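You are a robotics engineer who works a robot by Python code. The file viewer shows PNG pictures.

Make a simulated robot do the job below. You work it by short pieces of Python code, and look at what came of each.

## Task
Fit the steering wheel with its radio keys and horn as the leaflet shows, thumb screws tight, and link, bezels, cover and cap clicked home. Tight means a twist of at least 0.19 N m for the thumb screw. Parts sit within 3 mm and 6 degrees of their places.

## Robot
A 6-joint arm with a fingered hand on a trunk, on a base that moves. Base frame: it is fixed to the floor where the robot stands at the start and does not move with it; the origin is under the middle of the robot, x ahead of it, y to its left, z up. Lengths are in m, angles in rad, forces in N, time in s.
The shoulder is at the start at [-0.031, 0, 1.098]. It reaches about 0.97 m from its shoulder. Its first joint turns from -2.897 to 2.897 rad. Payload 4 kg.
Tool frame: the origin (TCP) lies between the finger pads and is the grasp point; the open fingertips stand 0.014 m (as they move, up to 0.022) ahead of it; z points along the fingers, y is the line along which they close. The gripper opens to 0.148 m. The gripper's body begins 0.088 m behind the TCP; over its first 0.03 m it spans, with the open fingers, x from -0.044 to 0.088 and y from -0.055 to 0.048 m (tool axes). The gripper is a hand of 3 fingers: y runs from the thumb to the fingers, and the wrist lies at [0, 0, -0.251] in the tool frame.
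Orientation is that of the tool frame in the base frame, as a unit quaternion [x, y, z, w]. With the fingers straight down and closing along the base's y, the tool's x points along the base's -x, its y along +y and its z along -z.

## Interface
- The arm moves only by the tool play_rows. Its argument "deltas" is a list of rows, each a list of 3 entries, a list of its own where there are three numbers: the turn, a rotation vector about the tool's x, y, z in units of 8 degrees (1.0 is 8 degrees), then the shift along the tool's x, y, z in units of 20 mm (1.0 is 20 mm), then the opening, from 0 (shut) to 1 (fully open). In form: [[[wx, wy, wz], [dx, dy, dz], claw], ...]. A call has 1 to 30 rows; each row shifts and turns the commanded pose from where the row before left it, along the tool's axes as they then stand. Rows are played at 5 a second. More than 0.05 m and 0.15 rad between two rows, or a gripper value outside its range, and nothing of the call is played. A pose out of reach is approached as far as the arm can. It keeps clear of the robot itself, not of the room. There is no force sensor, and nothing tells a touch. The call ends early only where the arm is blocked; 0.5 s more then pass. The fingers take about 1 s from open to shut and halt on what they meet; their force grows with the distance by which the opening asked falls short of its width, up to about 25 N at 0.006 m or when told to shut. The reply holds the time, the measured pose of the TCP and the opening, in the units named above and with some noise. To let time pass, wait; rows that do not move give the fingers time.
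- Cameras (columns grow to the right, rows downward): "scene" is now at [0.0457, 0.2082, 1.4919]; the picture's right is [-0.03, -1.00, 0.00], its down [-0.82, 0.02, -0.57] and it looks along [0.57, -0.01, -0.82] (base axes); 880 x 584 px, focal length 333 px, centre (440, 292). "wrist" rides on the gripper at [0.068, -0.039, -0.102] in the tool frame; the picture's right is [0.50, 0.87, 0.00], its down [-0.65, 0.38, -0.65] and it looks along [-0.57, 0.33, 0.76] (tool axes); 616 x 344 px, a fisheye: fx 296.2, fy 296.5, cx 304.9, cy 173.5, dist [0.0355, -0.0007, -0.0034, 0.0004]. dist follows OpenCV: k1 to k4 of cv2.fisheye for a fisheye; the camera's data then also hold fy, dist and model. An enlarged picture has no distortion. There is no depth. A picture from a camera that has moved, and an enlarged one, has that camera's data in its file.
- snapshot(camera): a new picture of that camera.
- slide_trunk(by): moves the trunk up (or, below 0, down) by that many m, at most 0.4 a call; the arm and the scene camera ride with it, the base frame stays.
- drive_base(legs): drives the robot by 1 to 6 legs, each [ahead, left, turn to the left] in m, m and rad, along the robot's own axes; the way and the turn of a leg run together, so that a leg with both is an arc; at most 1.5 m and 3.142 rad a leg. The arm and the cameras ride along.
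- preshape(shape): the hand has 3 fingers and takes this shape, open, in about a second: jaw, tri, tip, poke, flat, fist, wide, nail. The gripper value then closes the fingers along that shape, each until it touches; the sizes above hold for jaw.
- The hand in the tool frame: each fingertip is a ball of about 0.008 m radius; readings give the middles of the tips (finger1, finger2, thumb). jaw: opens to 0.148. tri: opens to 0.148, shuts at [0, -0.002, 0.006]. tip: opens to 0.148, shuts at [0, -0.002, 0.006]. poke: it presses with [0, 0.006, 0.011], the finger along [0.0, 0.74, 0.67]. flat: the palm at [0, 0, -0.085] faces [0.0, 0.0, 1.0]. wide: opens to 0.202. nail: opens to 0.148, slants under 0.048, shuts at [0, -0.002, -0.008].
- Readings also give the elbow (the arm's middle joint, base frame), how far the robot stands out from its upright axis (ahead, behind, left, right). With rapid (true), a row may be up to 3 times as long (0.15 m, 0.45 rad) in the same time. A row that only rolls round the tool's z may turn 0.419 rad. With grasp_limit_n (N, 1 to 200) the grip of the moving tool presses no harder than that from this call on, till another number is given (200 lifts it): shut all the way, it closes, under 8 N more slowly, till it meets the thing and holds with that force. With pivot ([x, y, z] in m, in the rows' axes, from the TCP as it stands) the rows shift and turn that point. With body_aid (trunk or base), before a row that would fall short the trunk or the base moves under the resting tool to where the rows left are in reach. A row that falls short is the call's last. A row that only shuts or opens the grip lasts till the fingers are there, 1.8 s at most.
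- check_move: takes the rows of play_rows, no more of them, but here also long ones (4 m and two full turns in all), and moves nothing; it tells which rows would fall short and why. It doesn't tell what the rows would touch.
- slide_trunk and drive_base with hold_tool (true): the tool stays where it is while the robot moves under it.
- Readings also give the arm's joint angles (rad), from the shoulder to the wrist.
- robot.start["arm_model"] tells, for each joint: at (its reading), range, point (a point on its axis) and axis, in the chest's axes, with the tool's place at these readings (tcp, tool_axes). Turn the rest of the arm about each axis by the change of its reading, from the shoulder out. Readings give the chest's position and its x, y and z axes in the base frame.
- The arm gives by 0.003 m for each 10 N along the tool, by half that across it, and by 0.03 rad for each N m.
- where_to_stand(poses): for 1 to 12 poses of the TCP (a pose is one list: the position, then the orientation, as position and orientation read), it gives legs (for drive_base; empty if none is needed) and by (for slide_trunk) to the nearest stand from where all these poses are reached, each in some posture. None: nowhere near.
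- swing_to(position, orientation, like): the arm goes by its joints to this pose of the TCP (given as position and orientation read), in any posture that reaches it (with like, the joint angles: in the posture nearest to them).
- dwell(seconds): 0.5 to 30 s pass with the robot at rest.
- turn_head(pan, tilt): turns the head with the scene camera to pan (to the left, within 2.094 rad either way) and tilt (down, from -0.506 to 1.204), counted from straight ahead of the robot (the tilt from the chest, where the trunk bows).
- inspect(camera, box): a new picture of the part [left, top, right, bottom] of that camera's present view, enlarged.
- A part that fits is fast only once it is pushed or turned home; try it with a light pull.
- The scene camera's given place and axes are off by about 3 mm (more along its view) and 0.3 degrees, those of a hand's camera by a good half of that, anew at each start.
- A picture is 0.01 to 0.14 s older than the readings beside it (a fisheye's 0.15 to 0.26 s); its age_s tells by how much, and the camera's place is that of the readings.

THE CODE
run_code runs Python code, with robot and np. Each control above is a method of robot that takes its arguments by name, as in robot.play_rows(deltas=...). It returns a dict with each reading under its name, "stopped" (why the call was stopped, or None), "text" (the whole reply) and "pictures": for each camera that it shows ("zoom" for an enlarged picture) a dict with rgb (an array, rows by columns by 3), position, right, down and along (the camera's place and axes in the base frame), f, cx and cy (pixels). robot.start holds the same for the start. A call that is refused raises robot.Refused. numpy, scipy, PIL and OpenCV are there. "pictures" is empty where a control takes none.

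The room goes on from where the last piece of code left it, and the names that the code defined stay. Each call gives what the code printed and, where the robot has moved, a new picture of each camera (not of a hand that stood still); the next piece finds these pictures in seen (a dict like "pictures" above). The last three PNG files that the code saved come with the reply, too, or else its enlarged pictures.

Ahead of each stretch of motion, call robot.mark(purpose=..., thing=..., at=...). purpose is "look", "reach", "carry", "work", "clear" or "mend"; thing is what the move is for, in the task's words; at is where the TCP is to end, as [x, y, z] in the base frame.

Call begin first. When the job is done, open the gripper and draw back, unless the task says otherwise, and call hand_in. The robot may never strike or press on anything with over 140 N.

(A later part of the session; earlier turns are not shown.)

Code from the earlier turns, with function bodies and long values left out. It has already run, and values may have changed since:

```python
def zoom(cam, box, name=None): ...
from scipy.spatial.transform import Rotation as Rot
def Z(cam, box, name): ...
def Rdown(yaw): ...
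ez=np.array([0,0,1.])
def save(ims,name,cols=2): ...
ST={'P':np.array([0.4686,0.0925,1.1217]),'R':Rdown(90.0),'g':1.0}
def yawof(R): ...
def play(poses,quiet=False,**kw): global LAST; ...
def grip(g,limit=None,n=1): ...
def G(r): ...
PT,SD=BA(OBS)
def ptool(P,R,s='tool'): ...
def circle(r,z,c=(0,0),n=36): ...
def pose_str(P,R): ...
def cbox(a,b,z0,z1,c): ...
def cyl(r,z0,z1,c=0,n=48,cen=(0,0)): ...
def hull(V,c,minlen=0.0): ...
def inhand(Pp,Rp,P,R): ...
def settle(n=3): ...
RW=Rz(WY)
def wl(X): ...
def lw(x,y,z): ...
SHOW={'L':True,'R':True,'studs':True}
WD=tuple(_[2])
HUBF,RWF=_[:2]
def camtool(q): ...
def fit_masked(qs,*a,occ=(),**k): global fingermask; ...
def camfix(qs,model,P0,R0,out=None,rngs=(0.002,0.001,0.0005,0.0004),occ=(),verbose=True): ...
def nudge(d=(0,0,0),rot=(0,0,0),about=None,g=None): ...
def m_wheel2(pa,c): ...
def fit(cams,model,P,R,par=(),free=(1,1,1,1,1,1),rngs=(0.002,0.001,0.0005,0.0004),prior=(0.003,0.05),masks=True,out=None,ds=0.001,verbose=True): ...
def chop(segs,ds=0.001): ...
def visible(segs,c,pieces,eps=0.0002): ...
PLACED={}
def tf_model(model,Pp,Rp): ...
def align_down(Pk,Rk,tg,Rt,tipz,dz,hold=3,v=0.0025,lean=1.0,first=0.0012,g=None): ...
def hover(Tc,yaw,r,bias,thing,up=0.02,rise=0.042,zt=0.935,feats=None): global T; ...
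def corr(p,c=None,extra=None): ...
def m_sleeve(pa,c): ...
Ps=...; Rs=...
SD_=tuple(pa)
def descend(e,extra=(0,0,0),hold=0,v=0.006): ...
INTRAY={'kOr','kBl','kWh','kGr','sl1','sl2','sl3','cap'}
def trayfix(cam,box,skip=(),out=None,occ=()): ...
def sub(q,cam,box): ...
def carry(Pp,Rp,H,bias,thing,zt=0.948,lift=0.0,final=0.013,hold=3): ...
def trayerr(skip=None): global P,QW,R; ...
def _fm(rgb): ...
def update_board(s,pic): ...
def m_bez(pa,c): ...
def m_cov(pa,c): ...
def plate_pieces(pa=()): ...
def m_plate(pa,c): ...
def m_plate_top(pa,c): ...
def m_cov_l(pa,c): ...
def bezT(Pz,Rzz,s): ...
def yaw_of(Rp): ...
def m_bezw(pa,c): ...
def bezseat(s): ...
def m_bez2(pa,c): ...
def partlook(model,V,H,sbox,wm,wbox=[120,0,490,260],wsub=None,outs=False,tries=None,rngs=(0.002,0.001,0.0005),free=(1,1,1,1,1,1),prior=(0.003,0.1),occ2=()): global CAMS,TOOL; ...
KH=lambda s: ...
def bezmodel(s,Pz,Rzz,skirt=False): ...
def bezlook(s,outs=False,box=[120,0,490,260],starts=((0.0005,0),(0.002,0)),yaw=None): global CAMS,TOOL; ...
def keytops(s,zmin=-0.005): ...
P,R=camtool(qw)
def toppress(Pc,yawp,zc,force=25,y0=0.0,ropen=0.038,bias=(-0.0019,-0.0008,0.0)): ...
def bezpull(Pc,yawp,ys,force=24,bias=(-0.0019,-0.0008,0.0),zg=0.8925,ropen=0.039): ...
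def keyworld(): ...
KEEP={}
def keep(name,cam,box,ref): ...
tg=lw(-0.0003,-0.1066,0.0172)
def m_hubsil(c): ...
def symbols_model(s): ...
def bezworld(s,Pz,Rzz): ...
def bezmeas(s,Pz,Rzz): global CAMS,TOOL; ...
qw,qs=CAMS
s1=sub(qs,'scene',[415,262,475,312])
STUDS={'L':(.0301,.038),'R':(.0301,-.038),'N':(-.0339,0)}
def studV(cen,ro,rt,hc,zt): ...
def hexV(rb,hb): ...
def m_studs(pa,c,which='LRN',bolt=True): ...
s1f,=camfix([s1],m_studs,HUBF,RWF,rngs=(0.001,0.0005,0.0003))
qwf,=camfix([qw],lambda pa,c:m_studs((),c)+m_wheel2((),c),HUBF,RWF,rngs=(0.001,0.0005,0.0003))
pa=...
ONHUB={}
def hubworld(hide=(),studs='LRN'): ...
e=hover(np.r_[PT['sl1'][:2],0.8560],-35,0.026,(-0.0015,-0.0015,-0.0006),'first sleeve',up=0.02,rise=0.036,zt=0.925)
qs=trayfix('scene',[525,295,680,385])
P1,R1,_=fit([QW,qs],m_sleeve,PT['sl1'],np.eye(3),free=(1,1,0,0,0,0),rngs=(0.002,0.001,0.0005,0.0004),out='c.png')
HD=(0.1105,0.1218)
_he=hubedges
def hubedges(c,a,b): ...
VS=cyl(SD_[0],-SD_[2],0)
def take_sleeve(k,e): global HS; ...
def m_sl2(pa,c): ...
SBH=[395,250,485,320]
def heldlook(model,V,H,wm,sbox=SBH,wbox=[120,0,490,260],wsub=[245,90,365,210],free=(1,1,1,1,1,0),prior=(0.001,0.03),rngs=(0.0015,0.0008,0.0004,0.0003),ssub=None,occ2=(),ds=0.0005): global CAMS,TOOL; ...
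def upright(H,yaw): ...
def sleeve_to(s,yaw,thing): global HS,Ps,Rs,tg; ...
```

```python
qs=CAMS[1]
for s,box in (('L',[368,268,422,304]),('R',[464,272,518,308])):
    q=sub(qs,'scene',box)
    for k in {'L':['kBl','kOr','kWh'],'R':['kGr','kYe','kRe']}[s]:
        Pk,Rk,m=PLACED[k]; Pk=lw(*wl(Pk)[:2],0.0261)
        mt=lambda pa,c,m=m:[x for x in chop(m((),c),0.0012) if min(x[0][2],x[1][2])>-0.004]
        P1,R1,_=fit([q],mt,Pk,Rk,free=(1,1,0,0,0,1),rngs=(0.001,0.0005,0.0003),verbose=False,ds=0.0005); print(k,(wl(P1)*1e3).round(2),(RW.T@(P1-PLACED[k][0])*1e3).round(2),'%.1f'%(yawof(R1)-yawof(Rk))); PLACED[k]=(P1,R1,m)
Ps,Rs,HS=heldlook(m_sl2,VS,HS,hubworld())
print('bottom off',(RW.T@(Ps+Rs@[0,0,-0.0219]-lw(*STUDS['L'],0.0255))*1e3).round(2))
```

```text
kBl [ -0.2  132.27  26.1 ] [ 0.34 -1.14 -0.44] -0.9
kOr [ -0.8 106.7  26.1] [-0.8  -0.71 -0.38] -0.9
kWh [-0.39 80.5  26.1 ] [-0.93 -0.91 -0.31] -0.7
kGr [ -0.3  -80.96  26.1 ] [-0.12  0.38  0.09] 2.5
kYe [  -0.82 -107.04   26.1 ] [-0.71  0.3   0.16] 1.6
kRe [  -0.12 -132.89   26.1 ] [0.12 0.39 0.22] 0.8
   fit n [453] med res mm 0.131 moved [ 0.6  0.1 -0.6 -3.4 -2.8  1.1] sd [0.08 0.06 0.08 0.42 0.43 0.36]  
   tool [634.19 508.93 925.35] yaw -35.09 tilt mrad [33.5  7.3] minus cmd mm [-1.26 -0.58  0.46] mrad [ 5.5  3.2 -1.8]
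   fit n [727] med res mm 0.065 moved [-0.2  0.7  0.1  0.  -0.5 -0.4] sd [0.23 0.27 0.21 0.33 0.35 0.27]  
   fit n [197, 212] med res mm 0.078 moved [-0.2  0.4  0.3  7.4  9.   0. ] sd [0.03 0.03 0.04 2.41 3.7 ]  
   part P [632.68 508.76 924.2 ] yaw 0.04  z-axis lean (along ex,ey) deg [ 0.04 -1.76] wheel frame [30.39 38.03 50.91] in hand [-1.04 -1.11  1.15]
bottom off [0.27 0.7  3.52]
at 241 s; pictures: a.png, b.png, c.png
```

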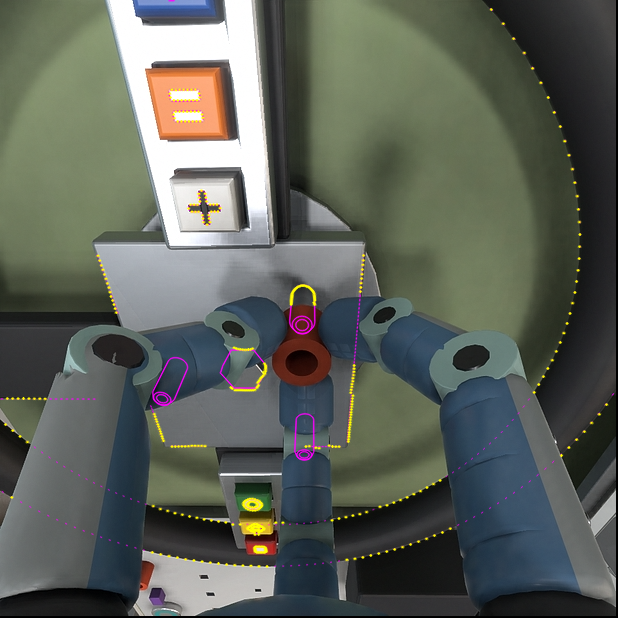

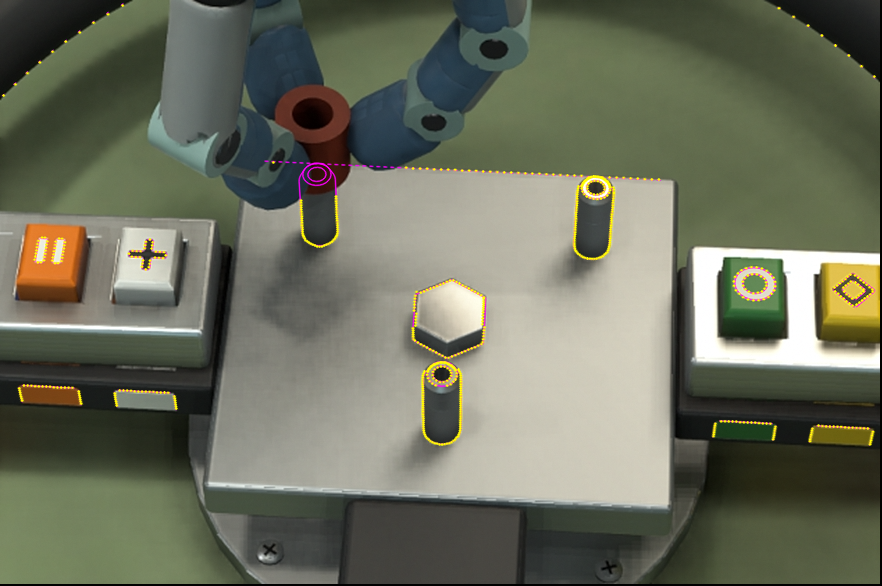

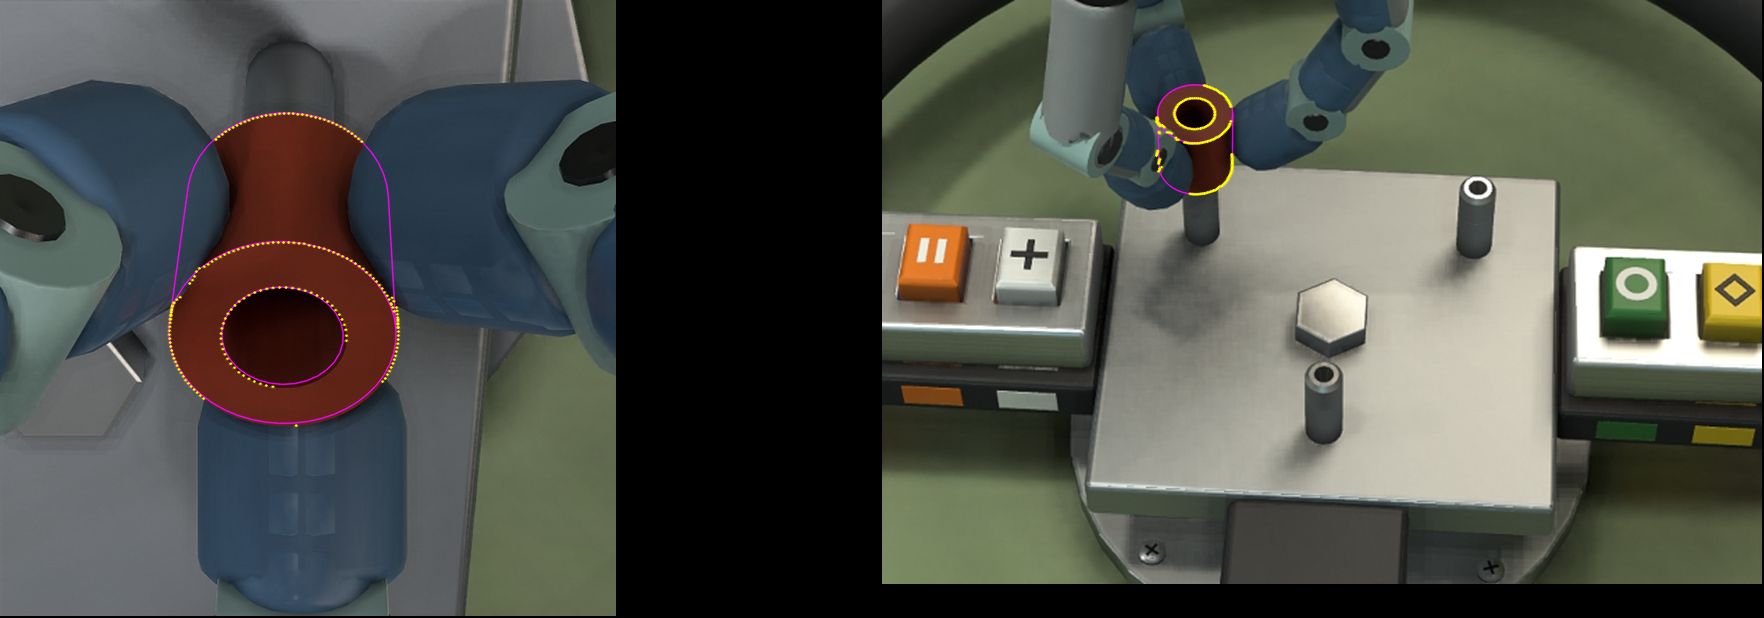

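```python
Ps,Rs,pa=fit(CAMS,m_sl2,Ps,Rs,par=SD_,free=(1,1,1,1,1,0),rngs=(0.0006,0.0004,0.0003),prior=(0.001,0.03),ds=0.0005); print(pose_str(Ps,Rs),(wl(Ps)*1e3).round(2))
SD_=tuple(pa); VS=cyl(SD_[0],-SD_[2],0); HS=inhand(Ps,Rs,*TOOL)
def vert(Rp): 
    z=Rp[:,2]; return Rot.from_rotvec(np.cross(z,ez)).as_matrix()@Rp
align_down(Ps,Rs,tg,vert(Rs),-0.0219,0.014,lean=0.9,v=0.003)
Ps,Rs,HS=heldlook(m_sl2,VS,HS,hubworld())
```

```text
fit n [214, 212] med res mm 0.077 moved [ 0.1 -0.1 -0.   6.8  8.7  0. ] sd [0.03 0.03 0.05 2.97 4.55 0.03 0.04 0.11] par [ 9.99  5.48 21.71]
P [632.74 508.67 924.18] yaw 0.04  z-axis lean (along ex,ey) deg [ 0.57 -2.11] [30.46 37.95 50.89]
t 243.2 cmd [0.6351 0.5095 0.9109] yaw -35.0 | meas-cmd mm [-0.8 -0.2 -0.3] mrad [ 0. -1. -1.] w 0.0161 g 0.0
   tips [[0.0122, 0.0055, 0.0066], [-0.0135, 0.007, 0.0062], [-0.0007, -0.0173, 0.0059]] q [-0.403, 0.661, 0.0, 1.382, -0.08, 0.956, 1.058]
   fit n [457] med res mm 0.156 moved [ 0.7 -1.1 -1.  -2.8 -1.8  1.1] sd [0.08 0.05 0.08 0.4  0.42 0.39]  
   tool [633.04 508.31 911.89] yaw -35.10 tilt mrad [-1.  -0.9] minus cmd mm [-2.07 -1.23  1.  ] mrad [ 4.8  1.1 -1.7]
   fit n [686] med res mm 0.067 moved [-0.2  0.7  0.1  0.  -0.4 -0.3] sd [0.23 0.27 0.21 0.33 0.36 0.27]  
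   fit n [213, 217] med res mm 0.057 moved [ -0.4   0.    0.5  10.8 -20.2   0. ] sd [0.02 0.03 0.04 2.32 3.54]  
   part P [631.2  508.02 911.18] yaw 0.04  z-axis lean (along ex,ey) deg [-1.16 -0.9 ] wheel frame [28.98 37.17 37.89] in hand [-1.29 -1.34  0.7 ]
at 243 s; pictures: scene, wrist, a.png, b.png, c.png
```

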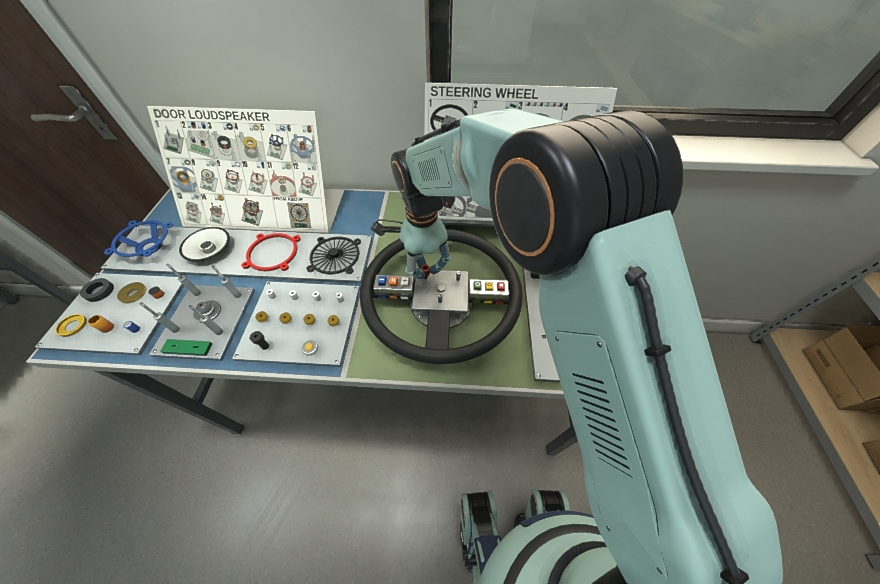

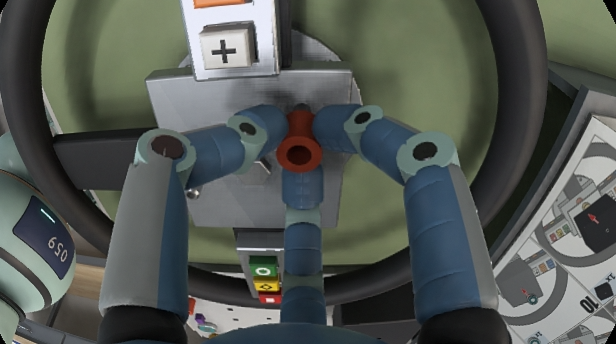

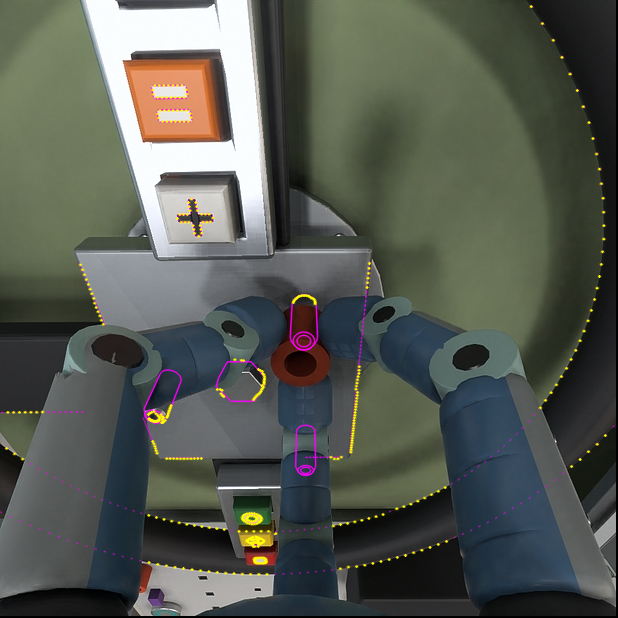

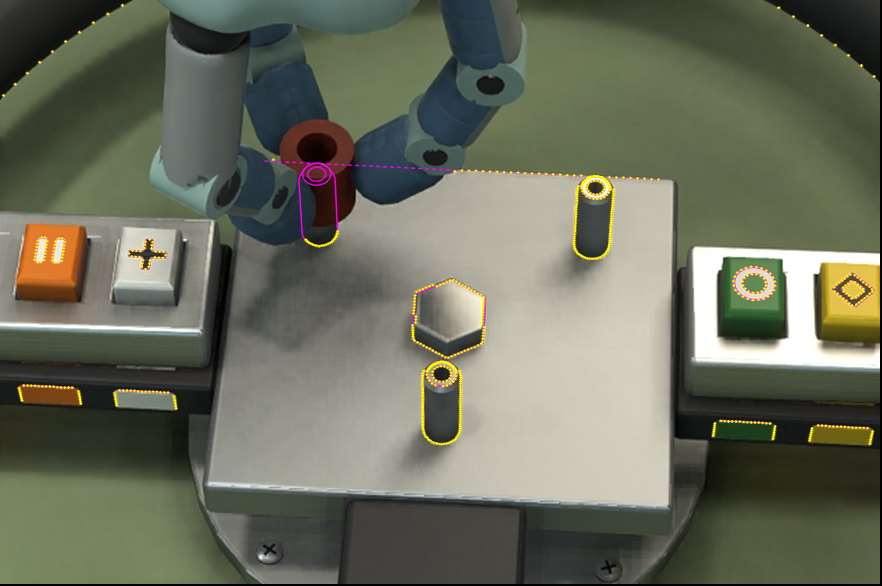

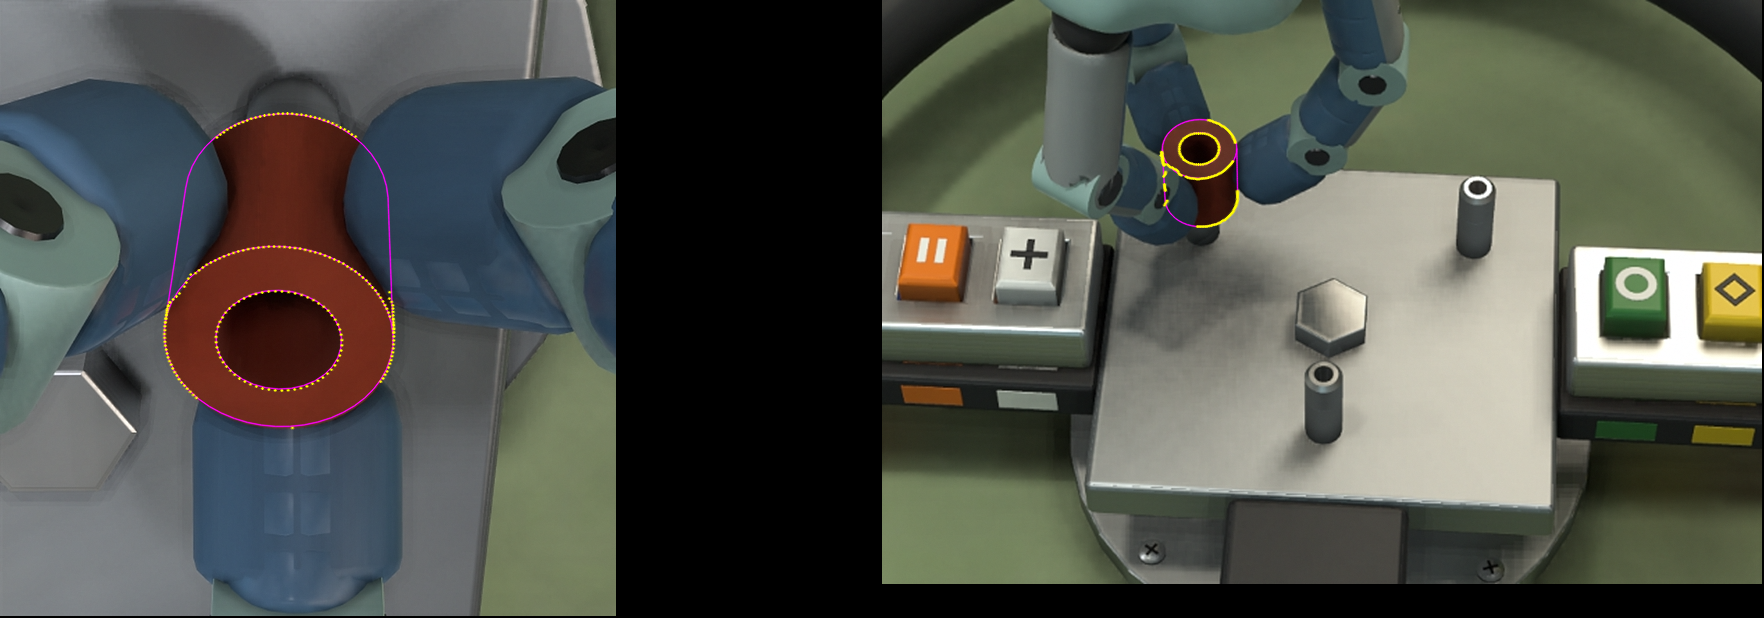

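```python
def sleeve_finish(s,Ps,Rs):
    c=RW.T@(tg-(Ps+Rs@[0,0,-0.008])); h=wl(Ps)[2]-0.022-0.0002; n=int(np.ceil(h/0.004))
    ps=[nudge((c[0]*min(1,(i+1)/2),c[1]*min(1,(i+1)/2),-h*(i+1)/n)) for i in range(n)]
    play(ps+[ps[-1]],quiet=True)
    robot.mark(purpose='clear',thing='sleeve',at=(ST['P']+[0,0,0.035]).tolist())
    grip(G(0.024),limit=25)
    ONHUB['sl'+s]=(lw(*STUDS[s],0.022),np.eye(3),VS,None)
def sleeve_hover(k,yaw,thing):
    global e
    e=hover(np.r_[PT[k][:2],0.8560],yaw,0.024,(-0.0019,-0.0015,0.0001),thing,up=0.02,rise=0.03,zt=0.925)
    P1,R1,_=fit([sub(QW,'wrist',[245,60,365,180])],m_sl2,PT[k],np.eye(3),free=(1,1,0,0,0,0),rngs=(0.003,0.002,0.001,0.0005,0.0004),out='c.png'); print(pose_str(P1,R1),((P1-PT[k])*1e3).round(2))
    e=e-RW.T@(P1-PT[k]); PT[k]=P1
sleeve_finish('L',Ps,Rs)
sleeve_hover('sl2',-60,'second sleeve')
Z('scene',[400,255,480,315],'a')
```

```text
t 245.6 cmd [0.6361 0.5102 0.8952] yaw -35.0 | meas-cmd mm [-0.3  0.  -1.4] mrad [ 0. -1. -1.] w 0.0324 g 0.216
   tips [[0.0211, 0.0117, 0.0054], [-0.0209, 0.0119, 0.0063], [0.0, -0.0236, 0.0057]] q [-0.403, 0.688, 0.0, 1.384, -0.082, 0.929, 1.059]
t 249.3 cmd [0.4308 0.193  0.8759] yaw -60.0 | meas-cmd mm [-0.7 -0.6 -0.3] mrad [-3.  3.  7.] w 0.0324 g 0.216
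   tips [[0.0211, 0.0117, 0.0054], [-0.0209, 0.0119, 0.0063], [0.0, -0.0236, 0.0057]] q [0.248, 0.264, 0.0, 2.304, 0.084, 0.428, 0.721]
   fit n [385] med res mm 0.049 moved [-0.2  0.8 -0.2 -0.3 -0.7  0.7] sd [0.12 0.07 0.07 0.48 0.72 0.31]  
   tool [429.   191.45 875.94] yaw -59.80 tilt mrad [-2.5  1.8] minus cmd mm [-1.85 -1.51  0.04] mrad [-2.5  1.8  3.6]
err [ 0.05 -0.01 19.94]
   fit n [142] med res mm 0.017 moved [-0.   0.1  0.   0.   0.   0. ] sd [0.03 0.04]  
P [428.93 191.57 854.36] yaw 0.00  z-axis lean (along ex,ey) deg [0. 0.] [-0.02  0.11  0.  ]
at 249 s; pictures: scene, wrist, c.png, a.png
```

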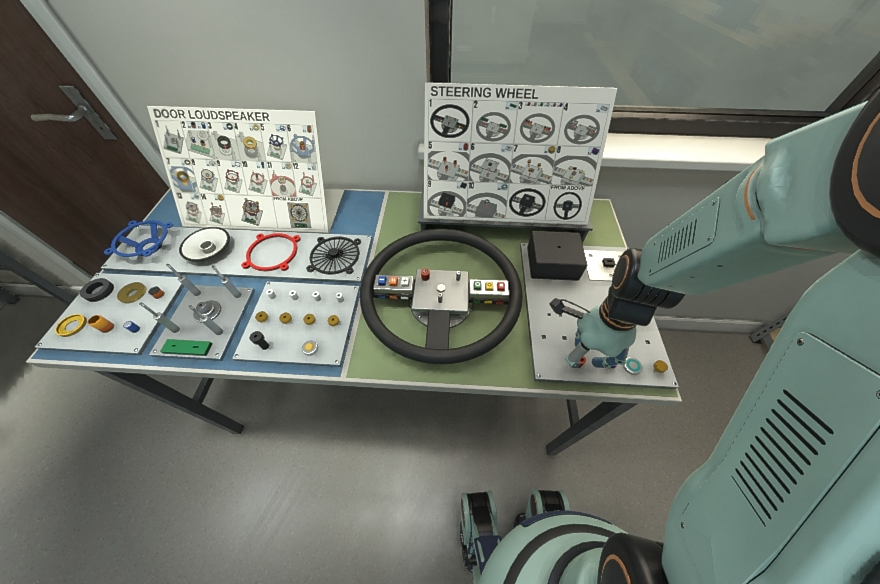

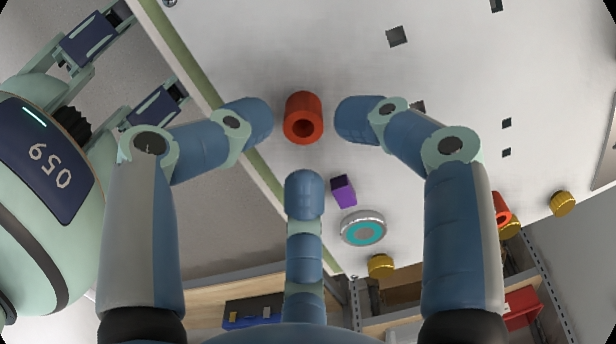

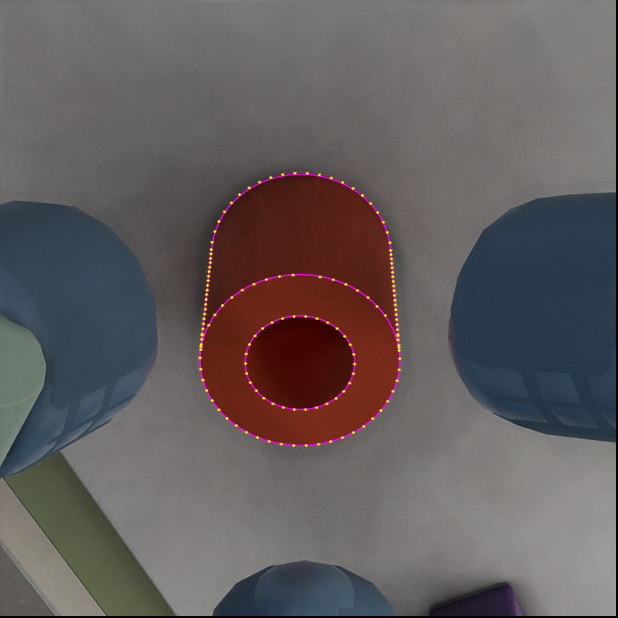

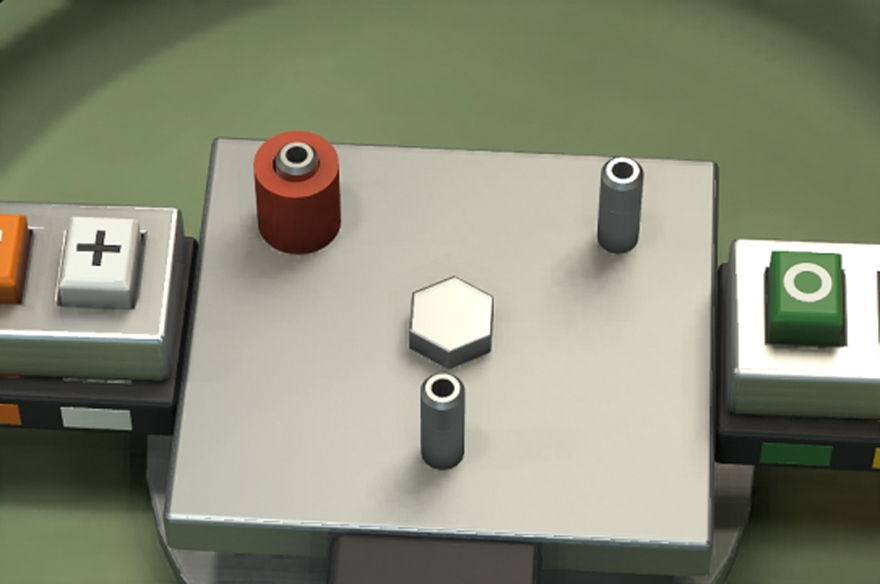

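```python
KEEP['w_link2']=sub(QW,'wrist',[315,165,400,250]); KEEP['w_scr1']=sub(QW,'wrist',[355,235,410,290]); KEEP['w_scr23']=sub(QW,'wrist',[480,165,590,250])
def take_sleeve(k,e):
    global HS
    descend(e,hold=1); grip(0,limit=6); play(settle(2))
    trayerr((k,)); q=sub(QW,'wrist',[245,90,365,210])
    P1,R1,_=fit([q],m_sl2,np.r_[P[:2],PT[k][2]+0.0003],np.eye(3),free=(1,1,0,0,0,0),rngs=(0.002,0.001,0.0005,0.0003),prior=(0.001,0.03),ds=0.0005); print(pose_str(P1,R1))
    HS=inhand(P1,R1,P,R); print('in hand',(HS[0]*1e3).round(2)); INTRAY.discard(k)
take_sleeve('sl2',e)
sleeve_to('N',-95,'second sleeve')
```

```text
t 252.2 cmd [0.4308 0.1931 0.856 ] yaw -60.0 | meas-cmd mm [-0.1 -0.8 -0.4] mrad [-3.  3.  7.] w 0.016 g 0
   tips [[0.0133, 0.0078, 0.0068], [-0.0139, 0.0073, 0.0057], [0.0004, -0.0158, 0.0061]] q [0.246, 0.318, 0.0, 2.307, 0.094, 0.37, 0.71]
t 252.7 cmd [0.4308 0.1931 0.856 ] yaw -60.0 | meas-cmd mm [-0.1 -0.8 -0.4] mrad [-3.  3.  7.] w 0.0163 g 0
   tips [[0.0133, 0.0078, 0.0068], [-0.0139, 0.0073, 0.0057], [0.0001, -0.0156, 0.0045]] q [0.246, 0.318, 0.0, 2.307, 0.094, 0.37, 0.71]
   fit n [282] med res mm 0.132 moved [ 0.2 -1.  -0.5 -1.1  0.8  4.9] sd [0.13 0.07 0.12 0.55 0.99 0.3 ]  
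   tool [428.89 191.63 855.65] yaw -59.92 tilt mrad [-2.9  0.7] minus cmd mm [-1.9  -1.46 -0.3 ] mrad [-2.9  0.7  1.3]
err [-0.08  0.16 -0.35]
   fit n [224] med res mm 0.033 moved [-0.6 -0.6  0.   0.   0.   0. ] sd [0.03 0.03]  
P [428.32 190.98 854.66] yaw 0.00  z-axis lean (along ex,ey) deg [0. 0.]
in hand [-0.82  0.28  1.  ]
t 256.6 cmd [0.5682 0.4776 0.926 ] yaw -95.0 | meas-cmd mm [-1.6  1.1 -0.2] mrad [ 4. -2.  1.] w 0.0163 g 0.0
   tips [[0.0133, 0.0078, 0.0068], [-0.0139, 0.0073, 0.0057], [0.0001, -0.0156, 0.0045]] q [-0.396, 0.468, 0.0, 1.703, -0.08, 0.827, 2.103]
   fit n [585] med res mm 0.165 moved [-0.3  0.1 -0.  -1.  -4.8 -2.6] sd [0.07 0.07 0.06 0.45 0.45 0.31]  
   tool [566.3  476.57 926.48] yaw -94.94 tilt mrad [2.2 3.4] minus cmd mm [-1.91 -0.99  0.49] mrad [4.2 1.1 1. ]
   fit n [435] med res mm 0.058 moved [-0.1  0.5  0.2  0.2 -0.2 -0.3] sd [0.24 0.29 0.22 0.34 0.38 0.29]  
   fit n [215, 201] med res mm 0.038 moved [ 0.3 -0.1  0.2  6.8 -7.1  0. ] sd [0.02 0.02 0.03 2.42 2.73]  
   part P [565.71 476.28 925.69] yaw -35.01  z-axis lean (along ex,ey) deg [-0.29 -0.66] wheel frame [-33.55  -0.04  52.4 ] in hand [-0.56  0.34  0.79]
bottom off [0.46 0.21 5.  ]
at 257 s; pictures: scene, wrist, a.png, b.png, c.png
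```

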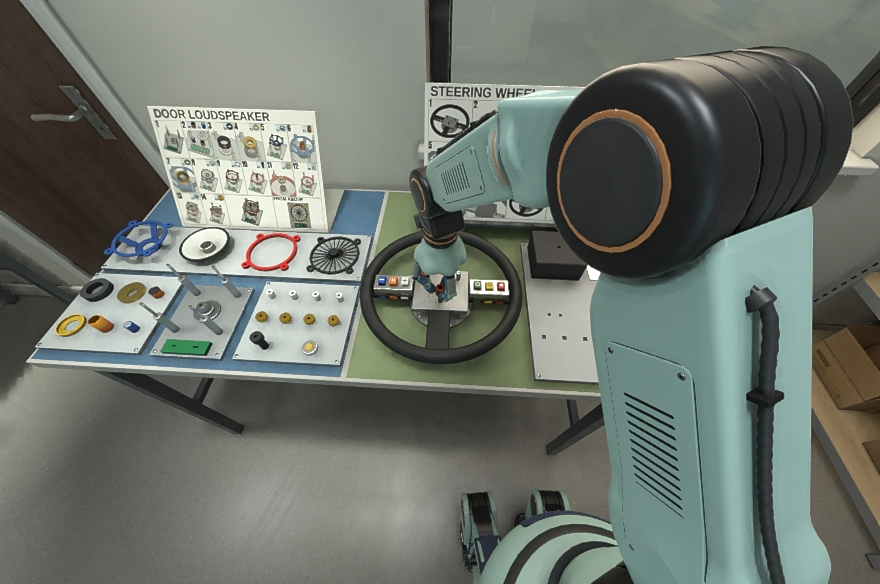

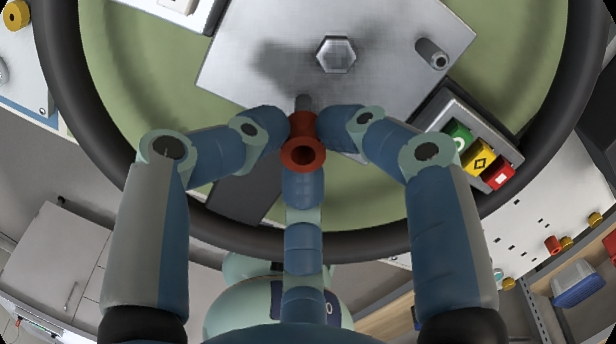

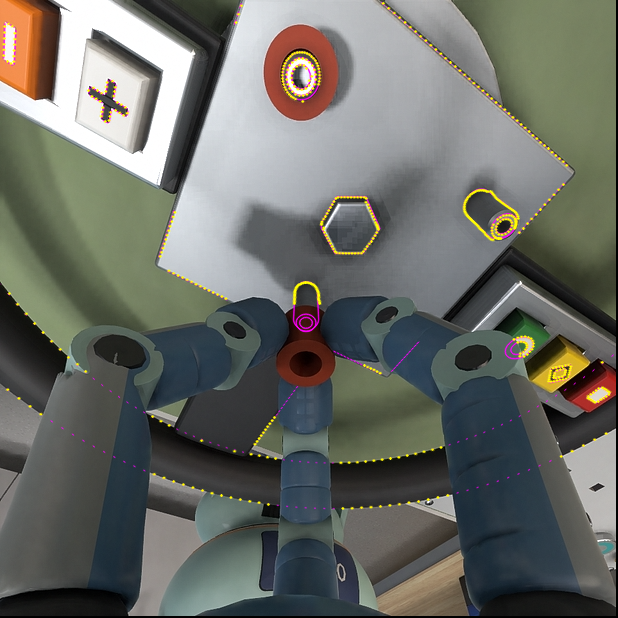

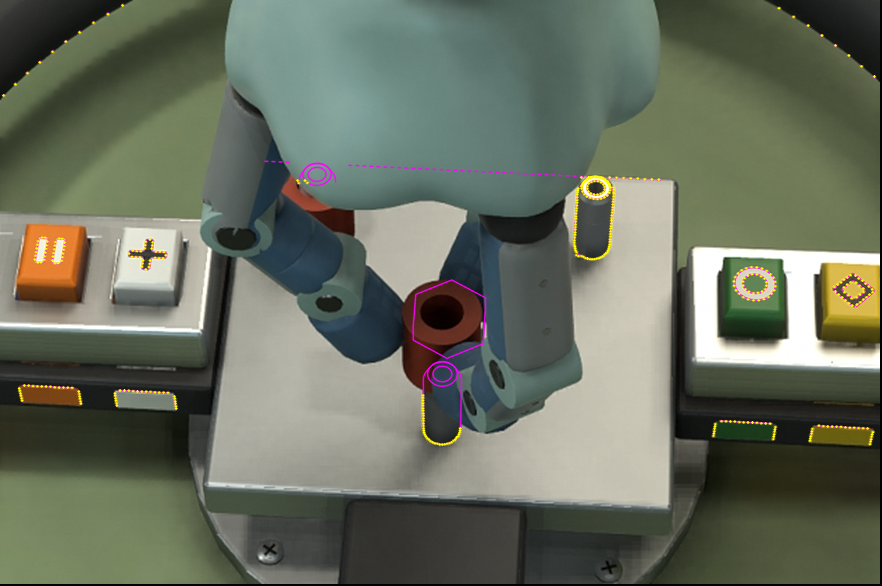

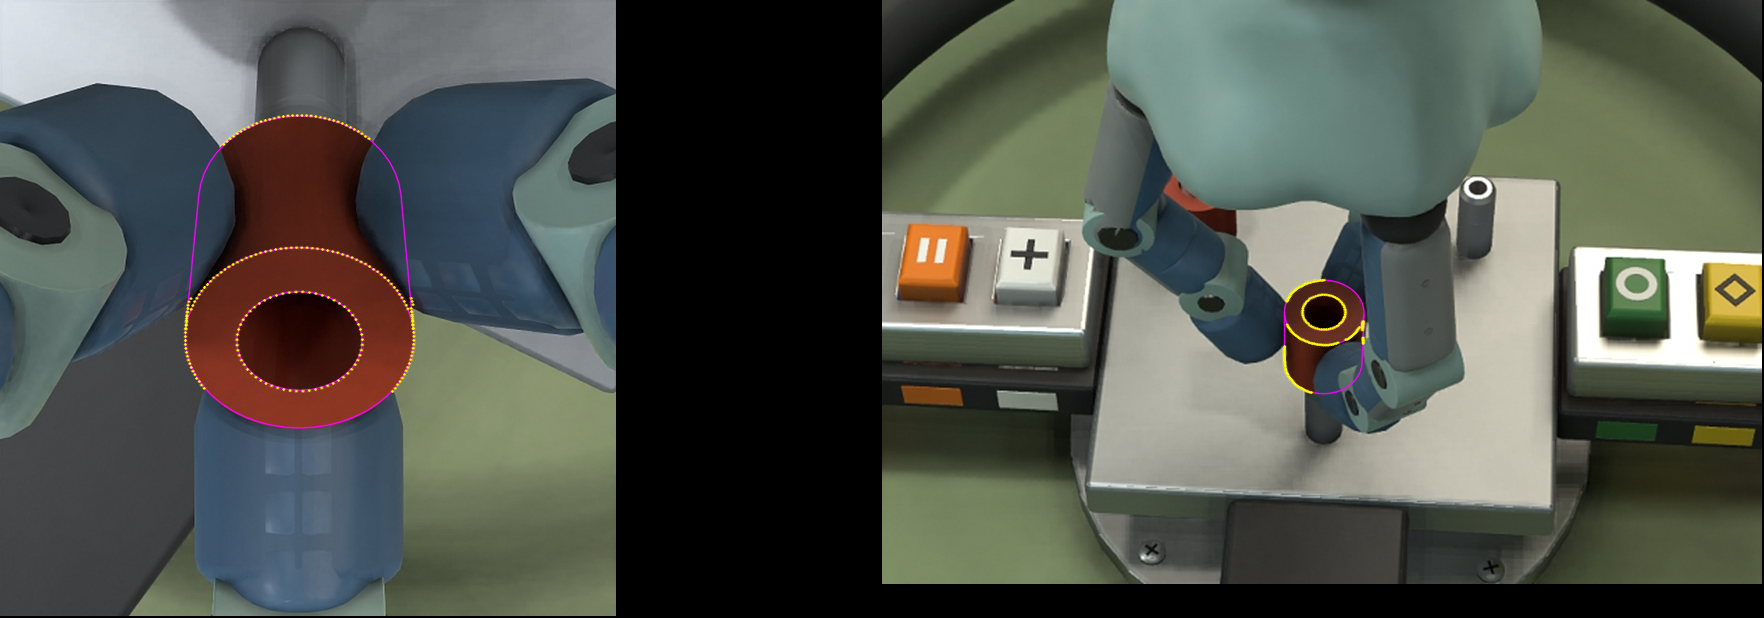

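```python
def sleeve_down(Ps,Rs):
    align_down(Ps,Rs,tg,vert(Rs),-0.0219,wl(Ps)[2]-0.0222,lean=0.5,v=0.0035,hold=3)
    return heldlook(m_sl2,VS,HS,hubworld())
Ps,Rs,HS=sleeve_down(Ps,Rs)
```

```text
t 259.4 cmd [0.5678 0.4775 0.8958] yaw -95.0 | meas-cmd mm [-0.7 -0.6 -0.2] mrad [ 1. -7.  1.] w 0.0166 g 0.0
   tips [[0.0123, 0.0075, 0.0055], [-0.0148, 0.0069, 0.0052], [0.0001, -0.0159, 0.0063]] q [-0.396, 0.518, 0.0, 1.717, -0.096, 0.768, 2.119]
   fit n [529] med res mm 0.133 moved [ 0.2 -0.5  0.1  0.8 -5.   0.3] sd [0.05 0.07 0.05 0.53 0.44 0.31]  
   tool [565.97 475.91 895.88] yaw -94.81 tilt mrad [-6.1  3.9] minus cmd mm [-1.84 -1.61  0.11] mrad [ 1.4 -1.3  3.3]
   fit n [314] med res mm 0.066 moved [ 0.   0.4  0.2  0.2 -0.2 -0.1] sd [0.25 0.29 0.22 0.35 0.38 0.31]  
   fit n [215, 189] med res mm 0.050 moved [ 0.1  0.1  0.2  3.2 17.1  0. ] sd [0.02 0.03 0.04 2.53 2.71]  
   part P [565.47 475.72 895.26] yaw -34.89  z-axis lean (along ex,ey) deg [ 0.7  -0.28] wheel frame [-33.75  -0.62  21.97] in hand [-0.48  0.22  0.63]
at 259 s; pictures: scene, wrist, a.png, b.png, c.png
```

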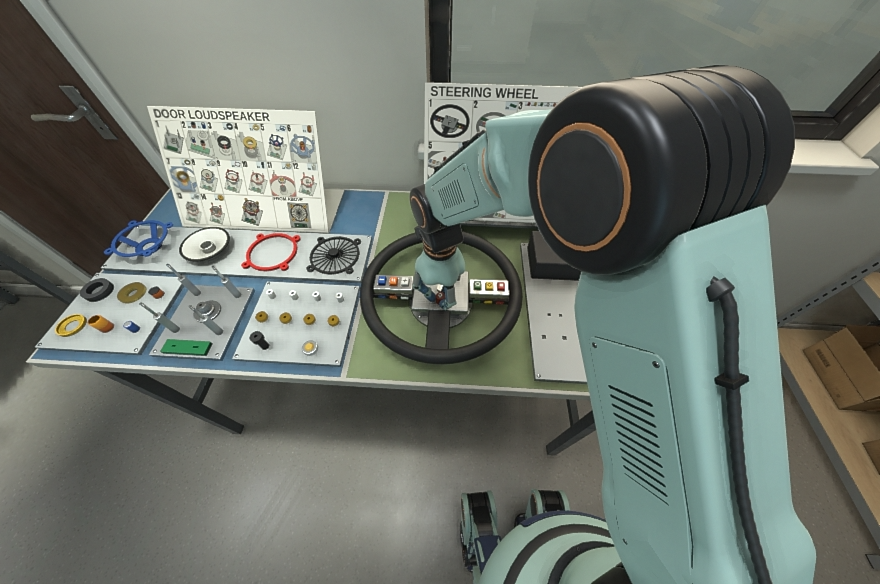

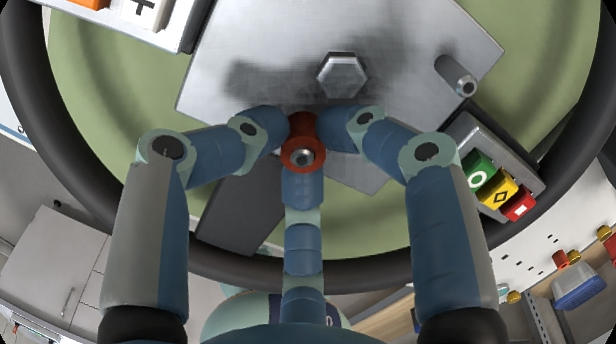

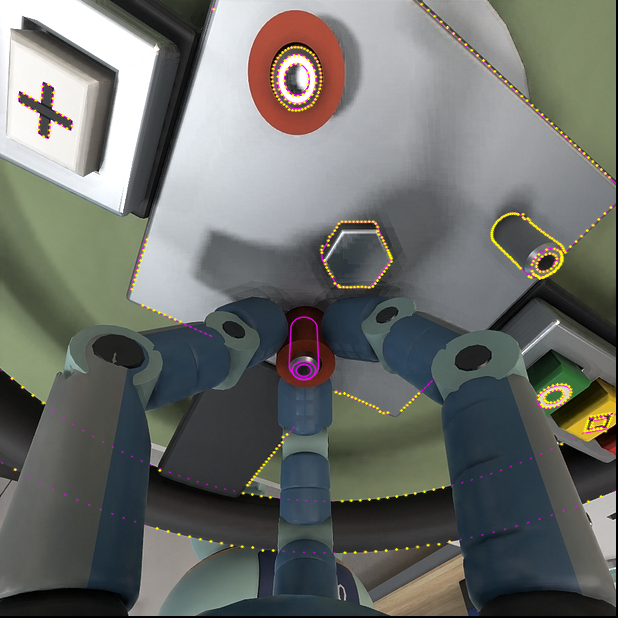

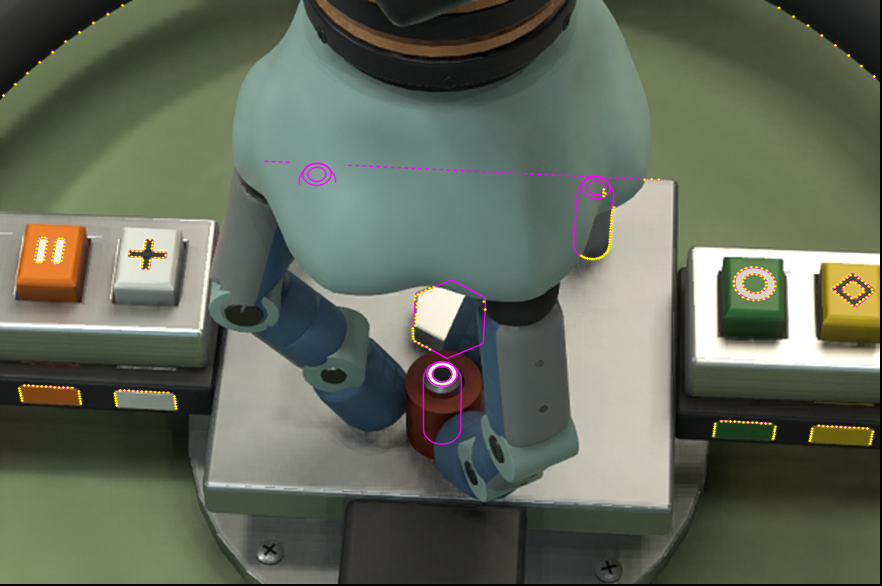

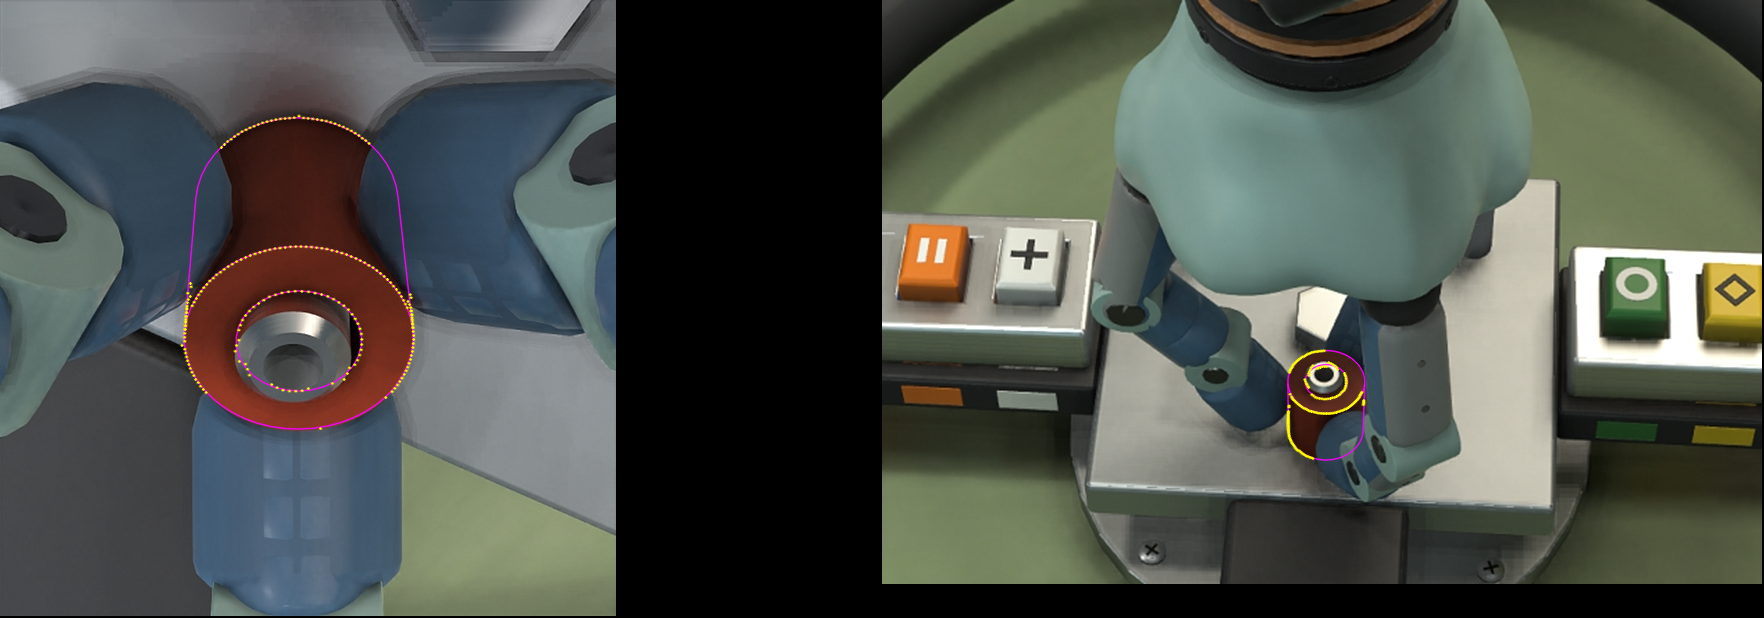

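```python
P1,R1,_=fit([KEEP['s_scr23'],KEEP['w_scr']],m_sl2,PT['sl3'],np.eye(3),free=(1,1,0,0,0,0),rngs=(0.003,0.002,0.001,0.0005)); print(pose_str(P1,R1),PT['sl3'])
save([KEEP[k]['rgb'] for k in ('s_scr23','s_link','w_scr','w_link2','w_scr1','w_scr23')],'a.png',2)
```

```text
fit n [146, 146] med res mm 0.062 moved [0.4 0.2 0.  0.  0.  0. ] sd [0.02 0.03]  
P [520.16  51.81 854.32] yaw 0.00  z-axis lean (along ex,ey) deg [0. 0.] [0.5198 0.0516 0.8543]
at 259 s; pictures: a.png
```

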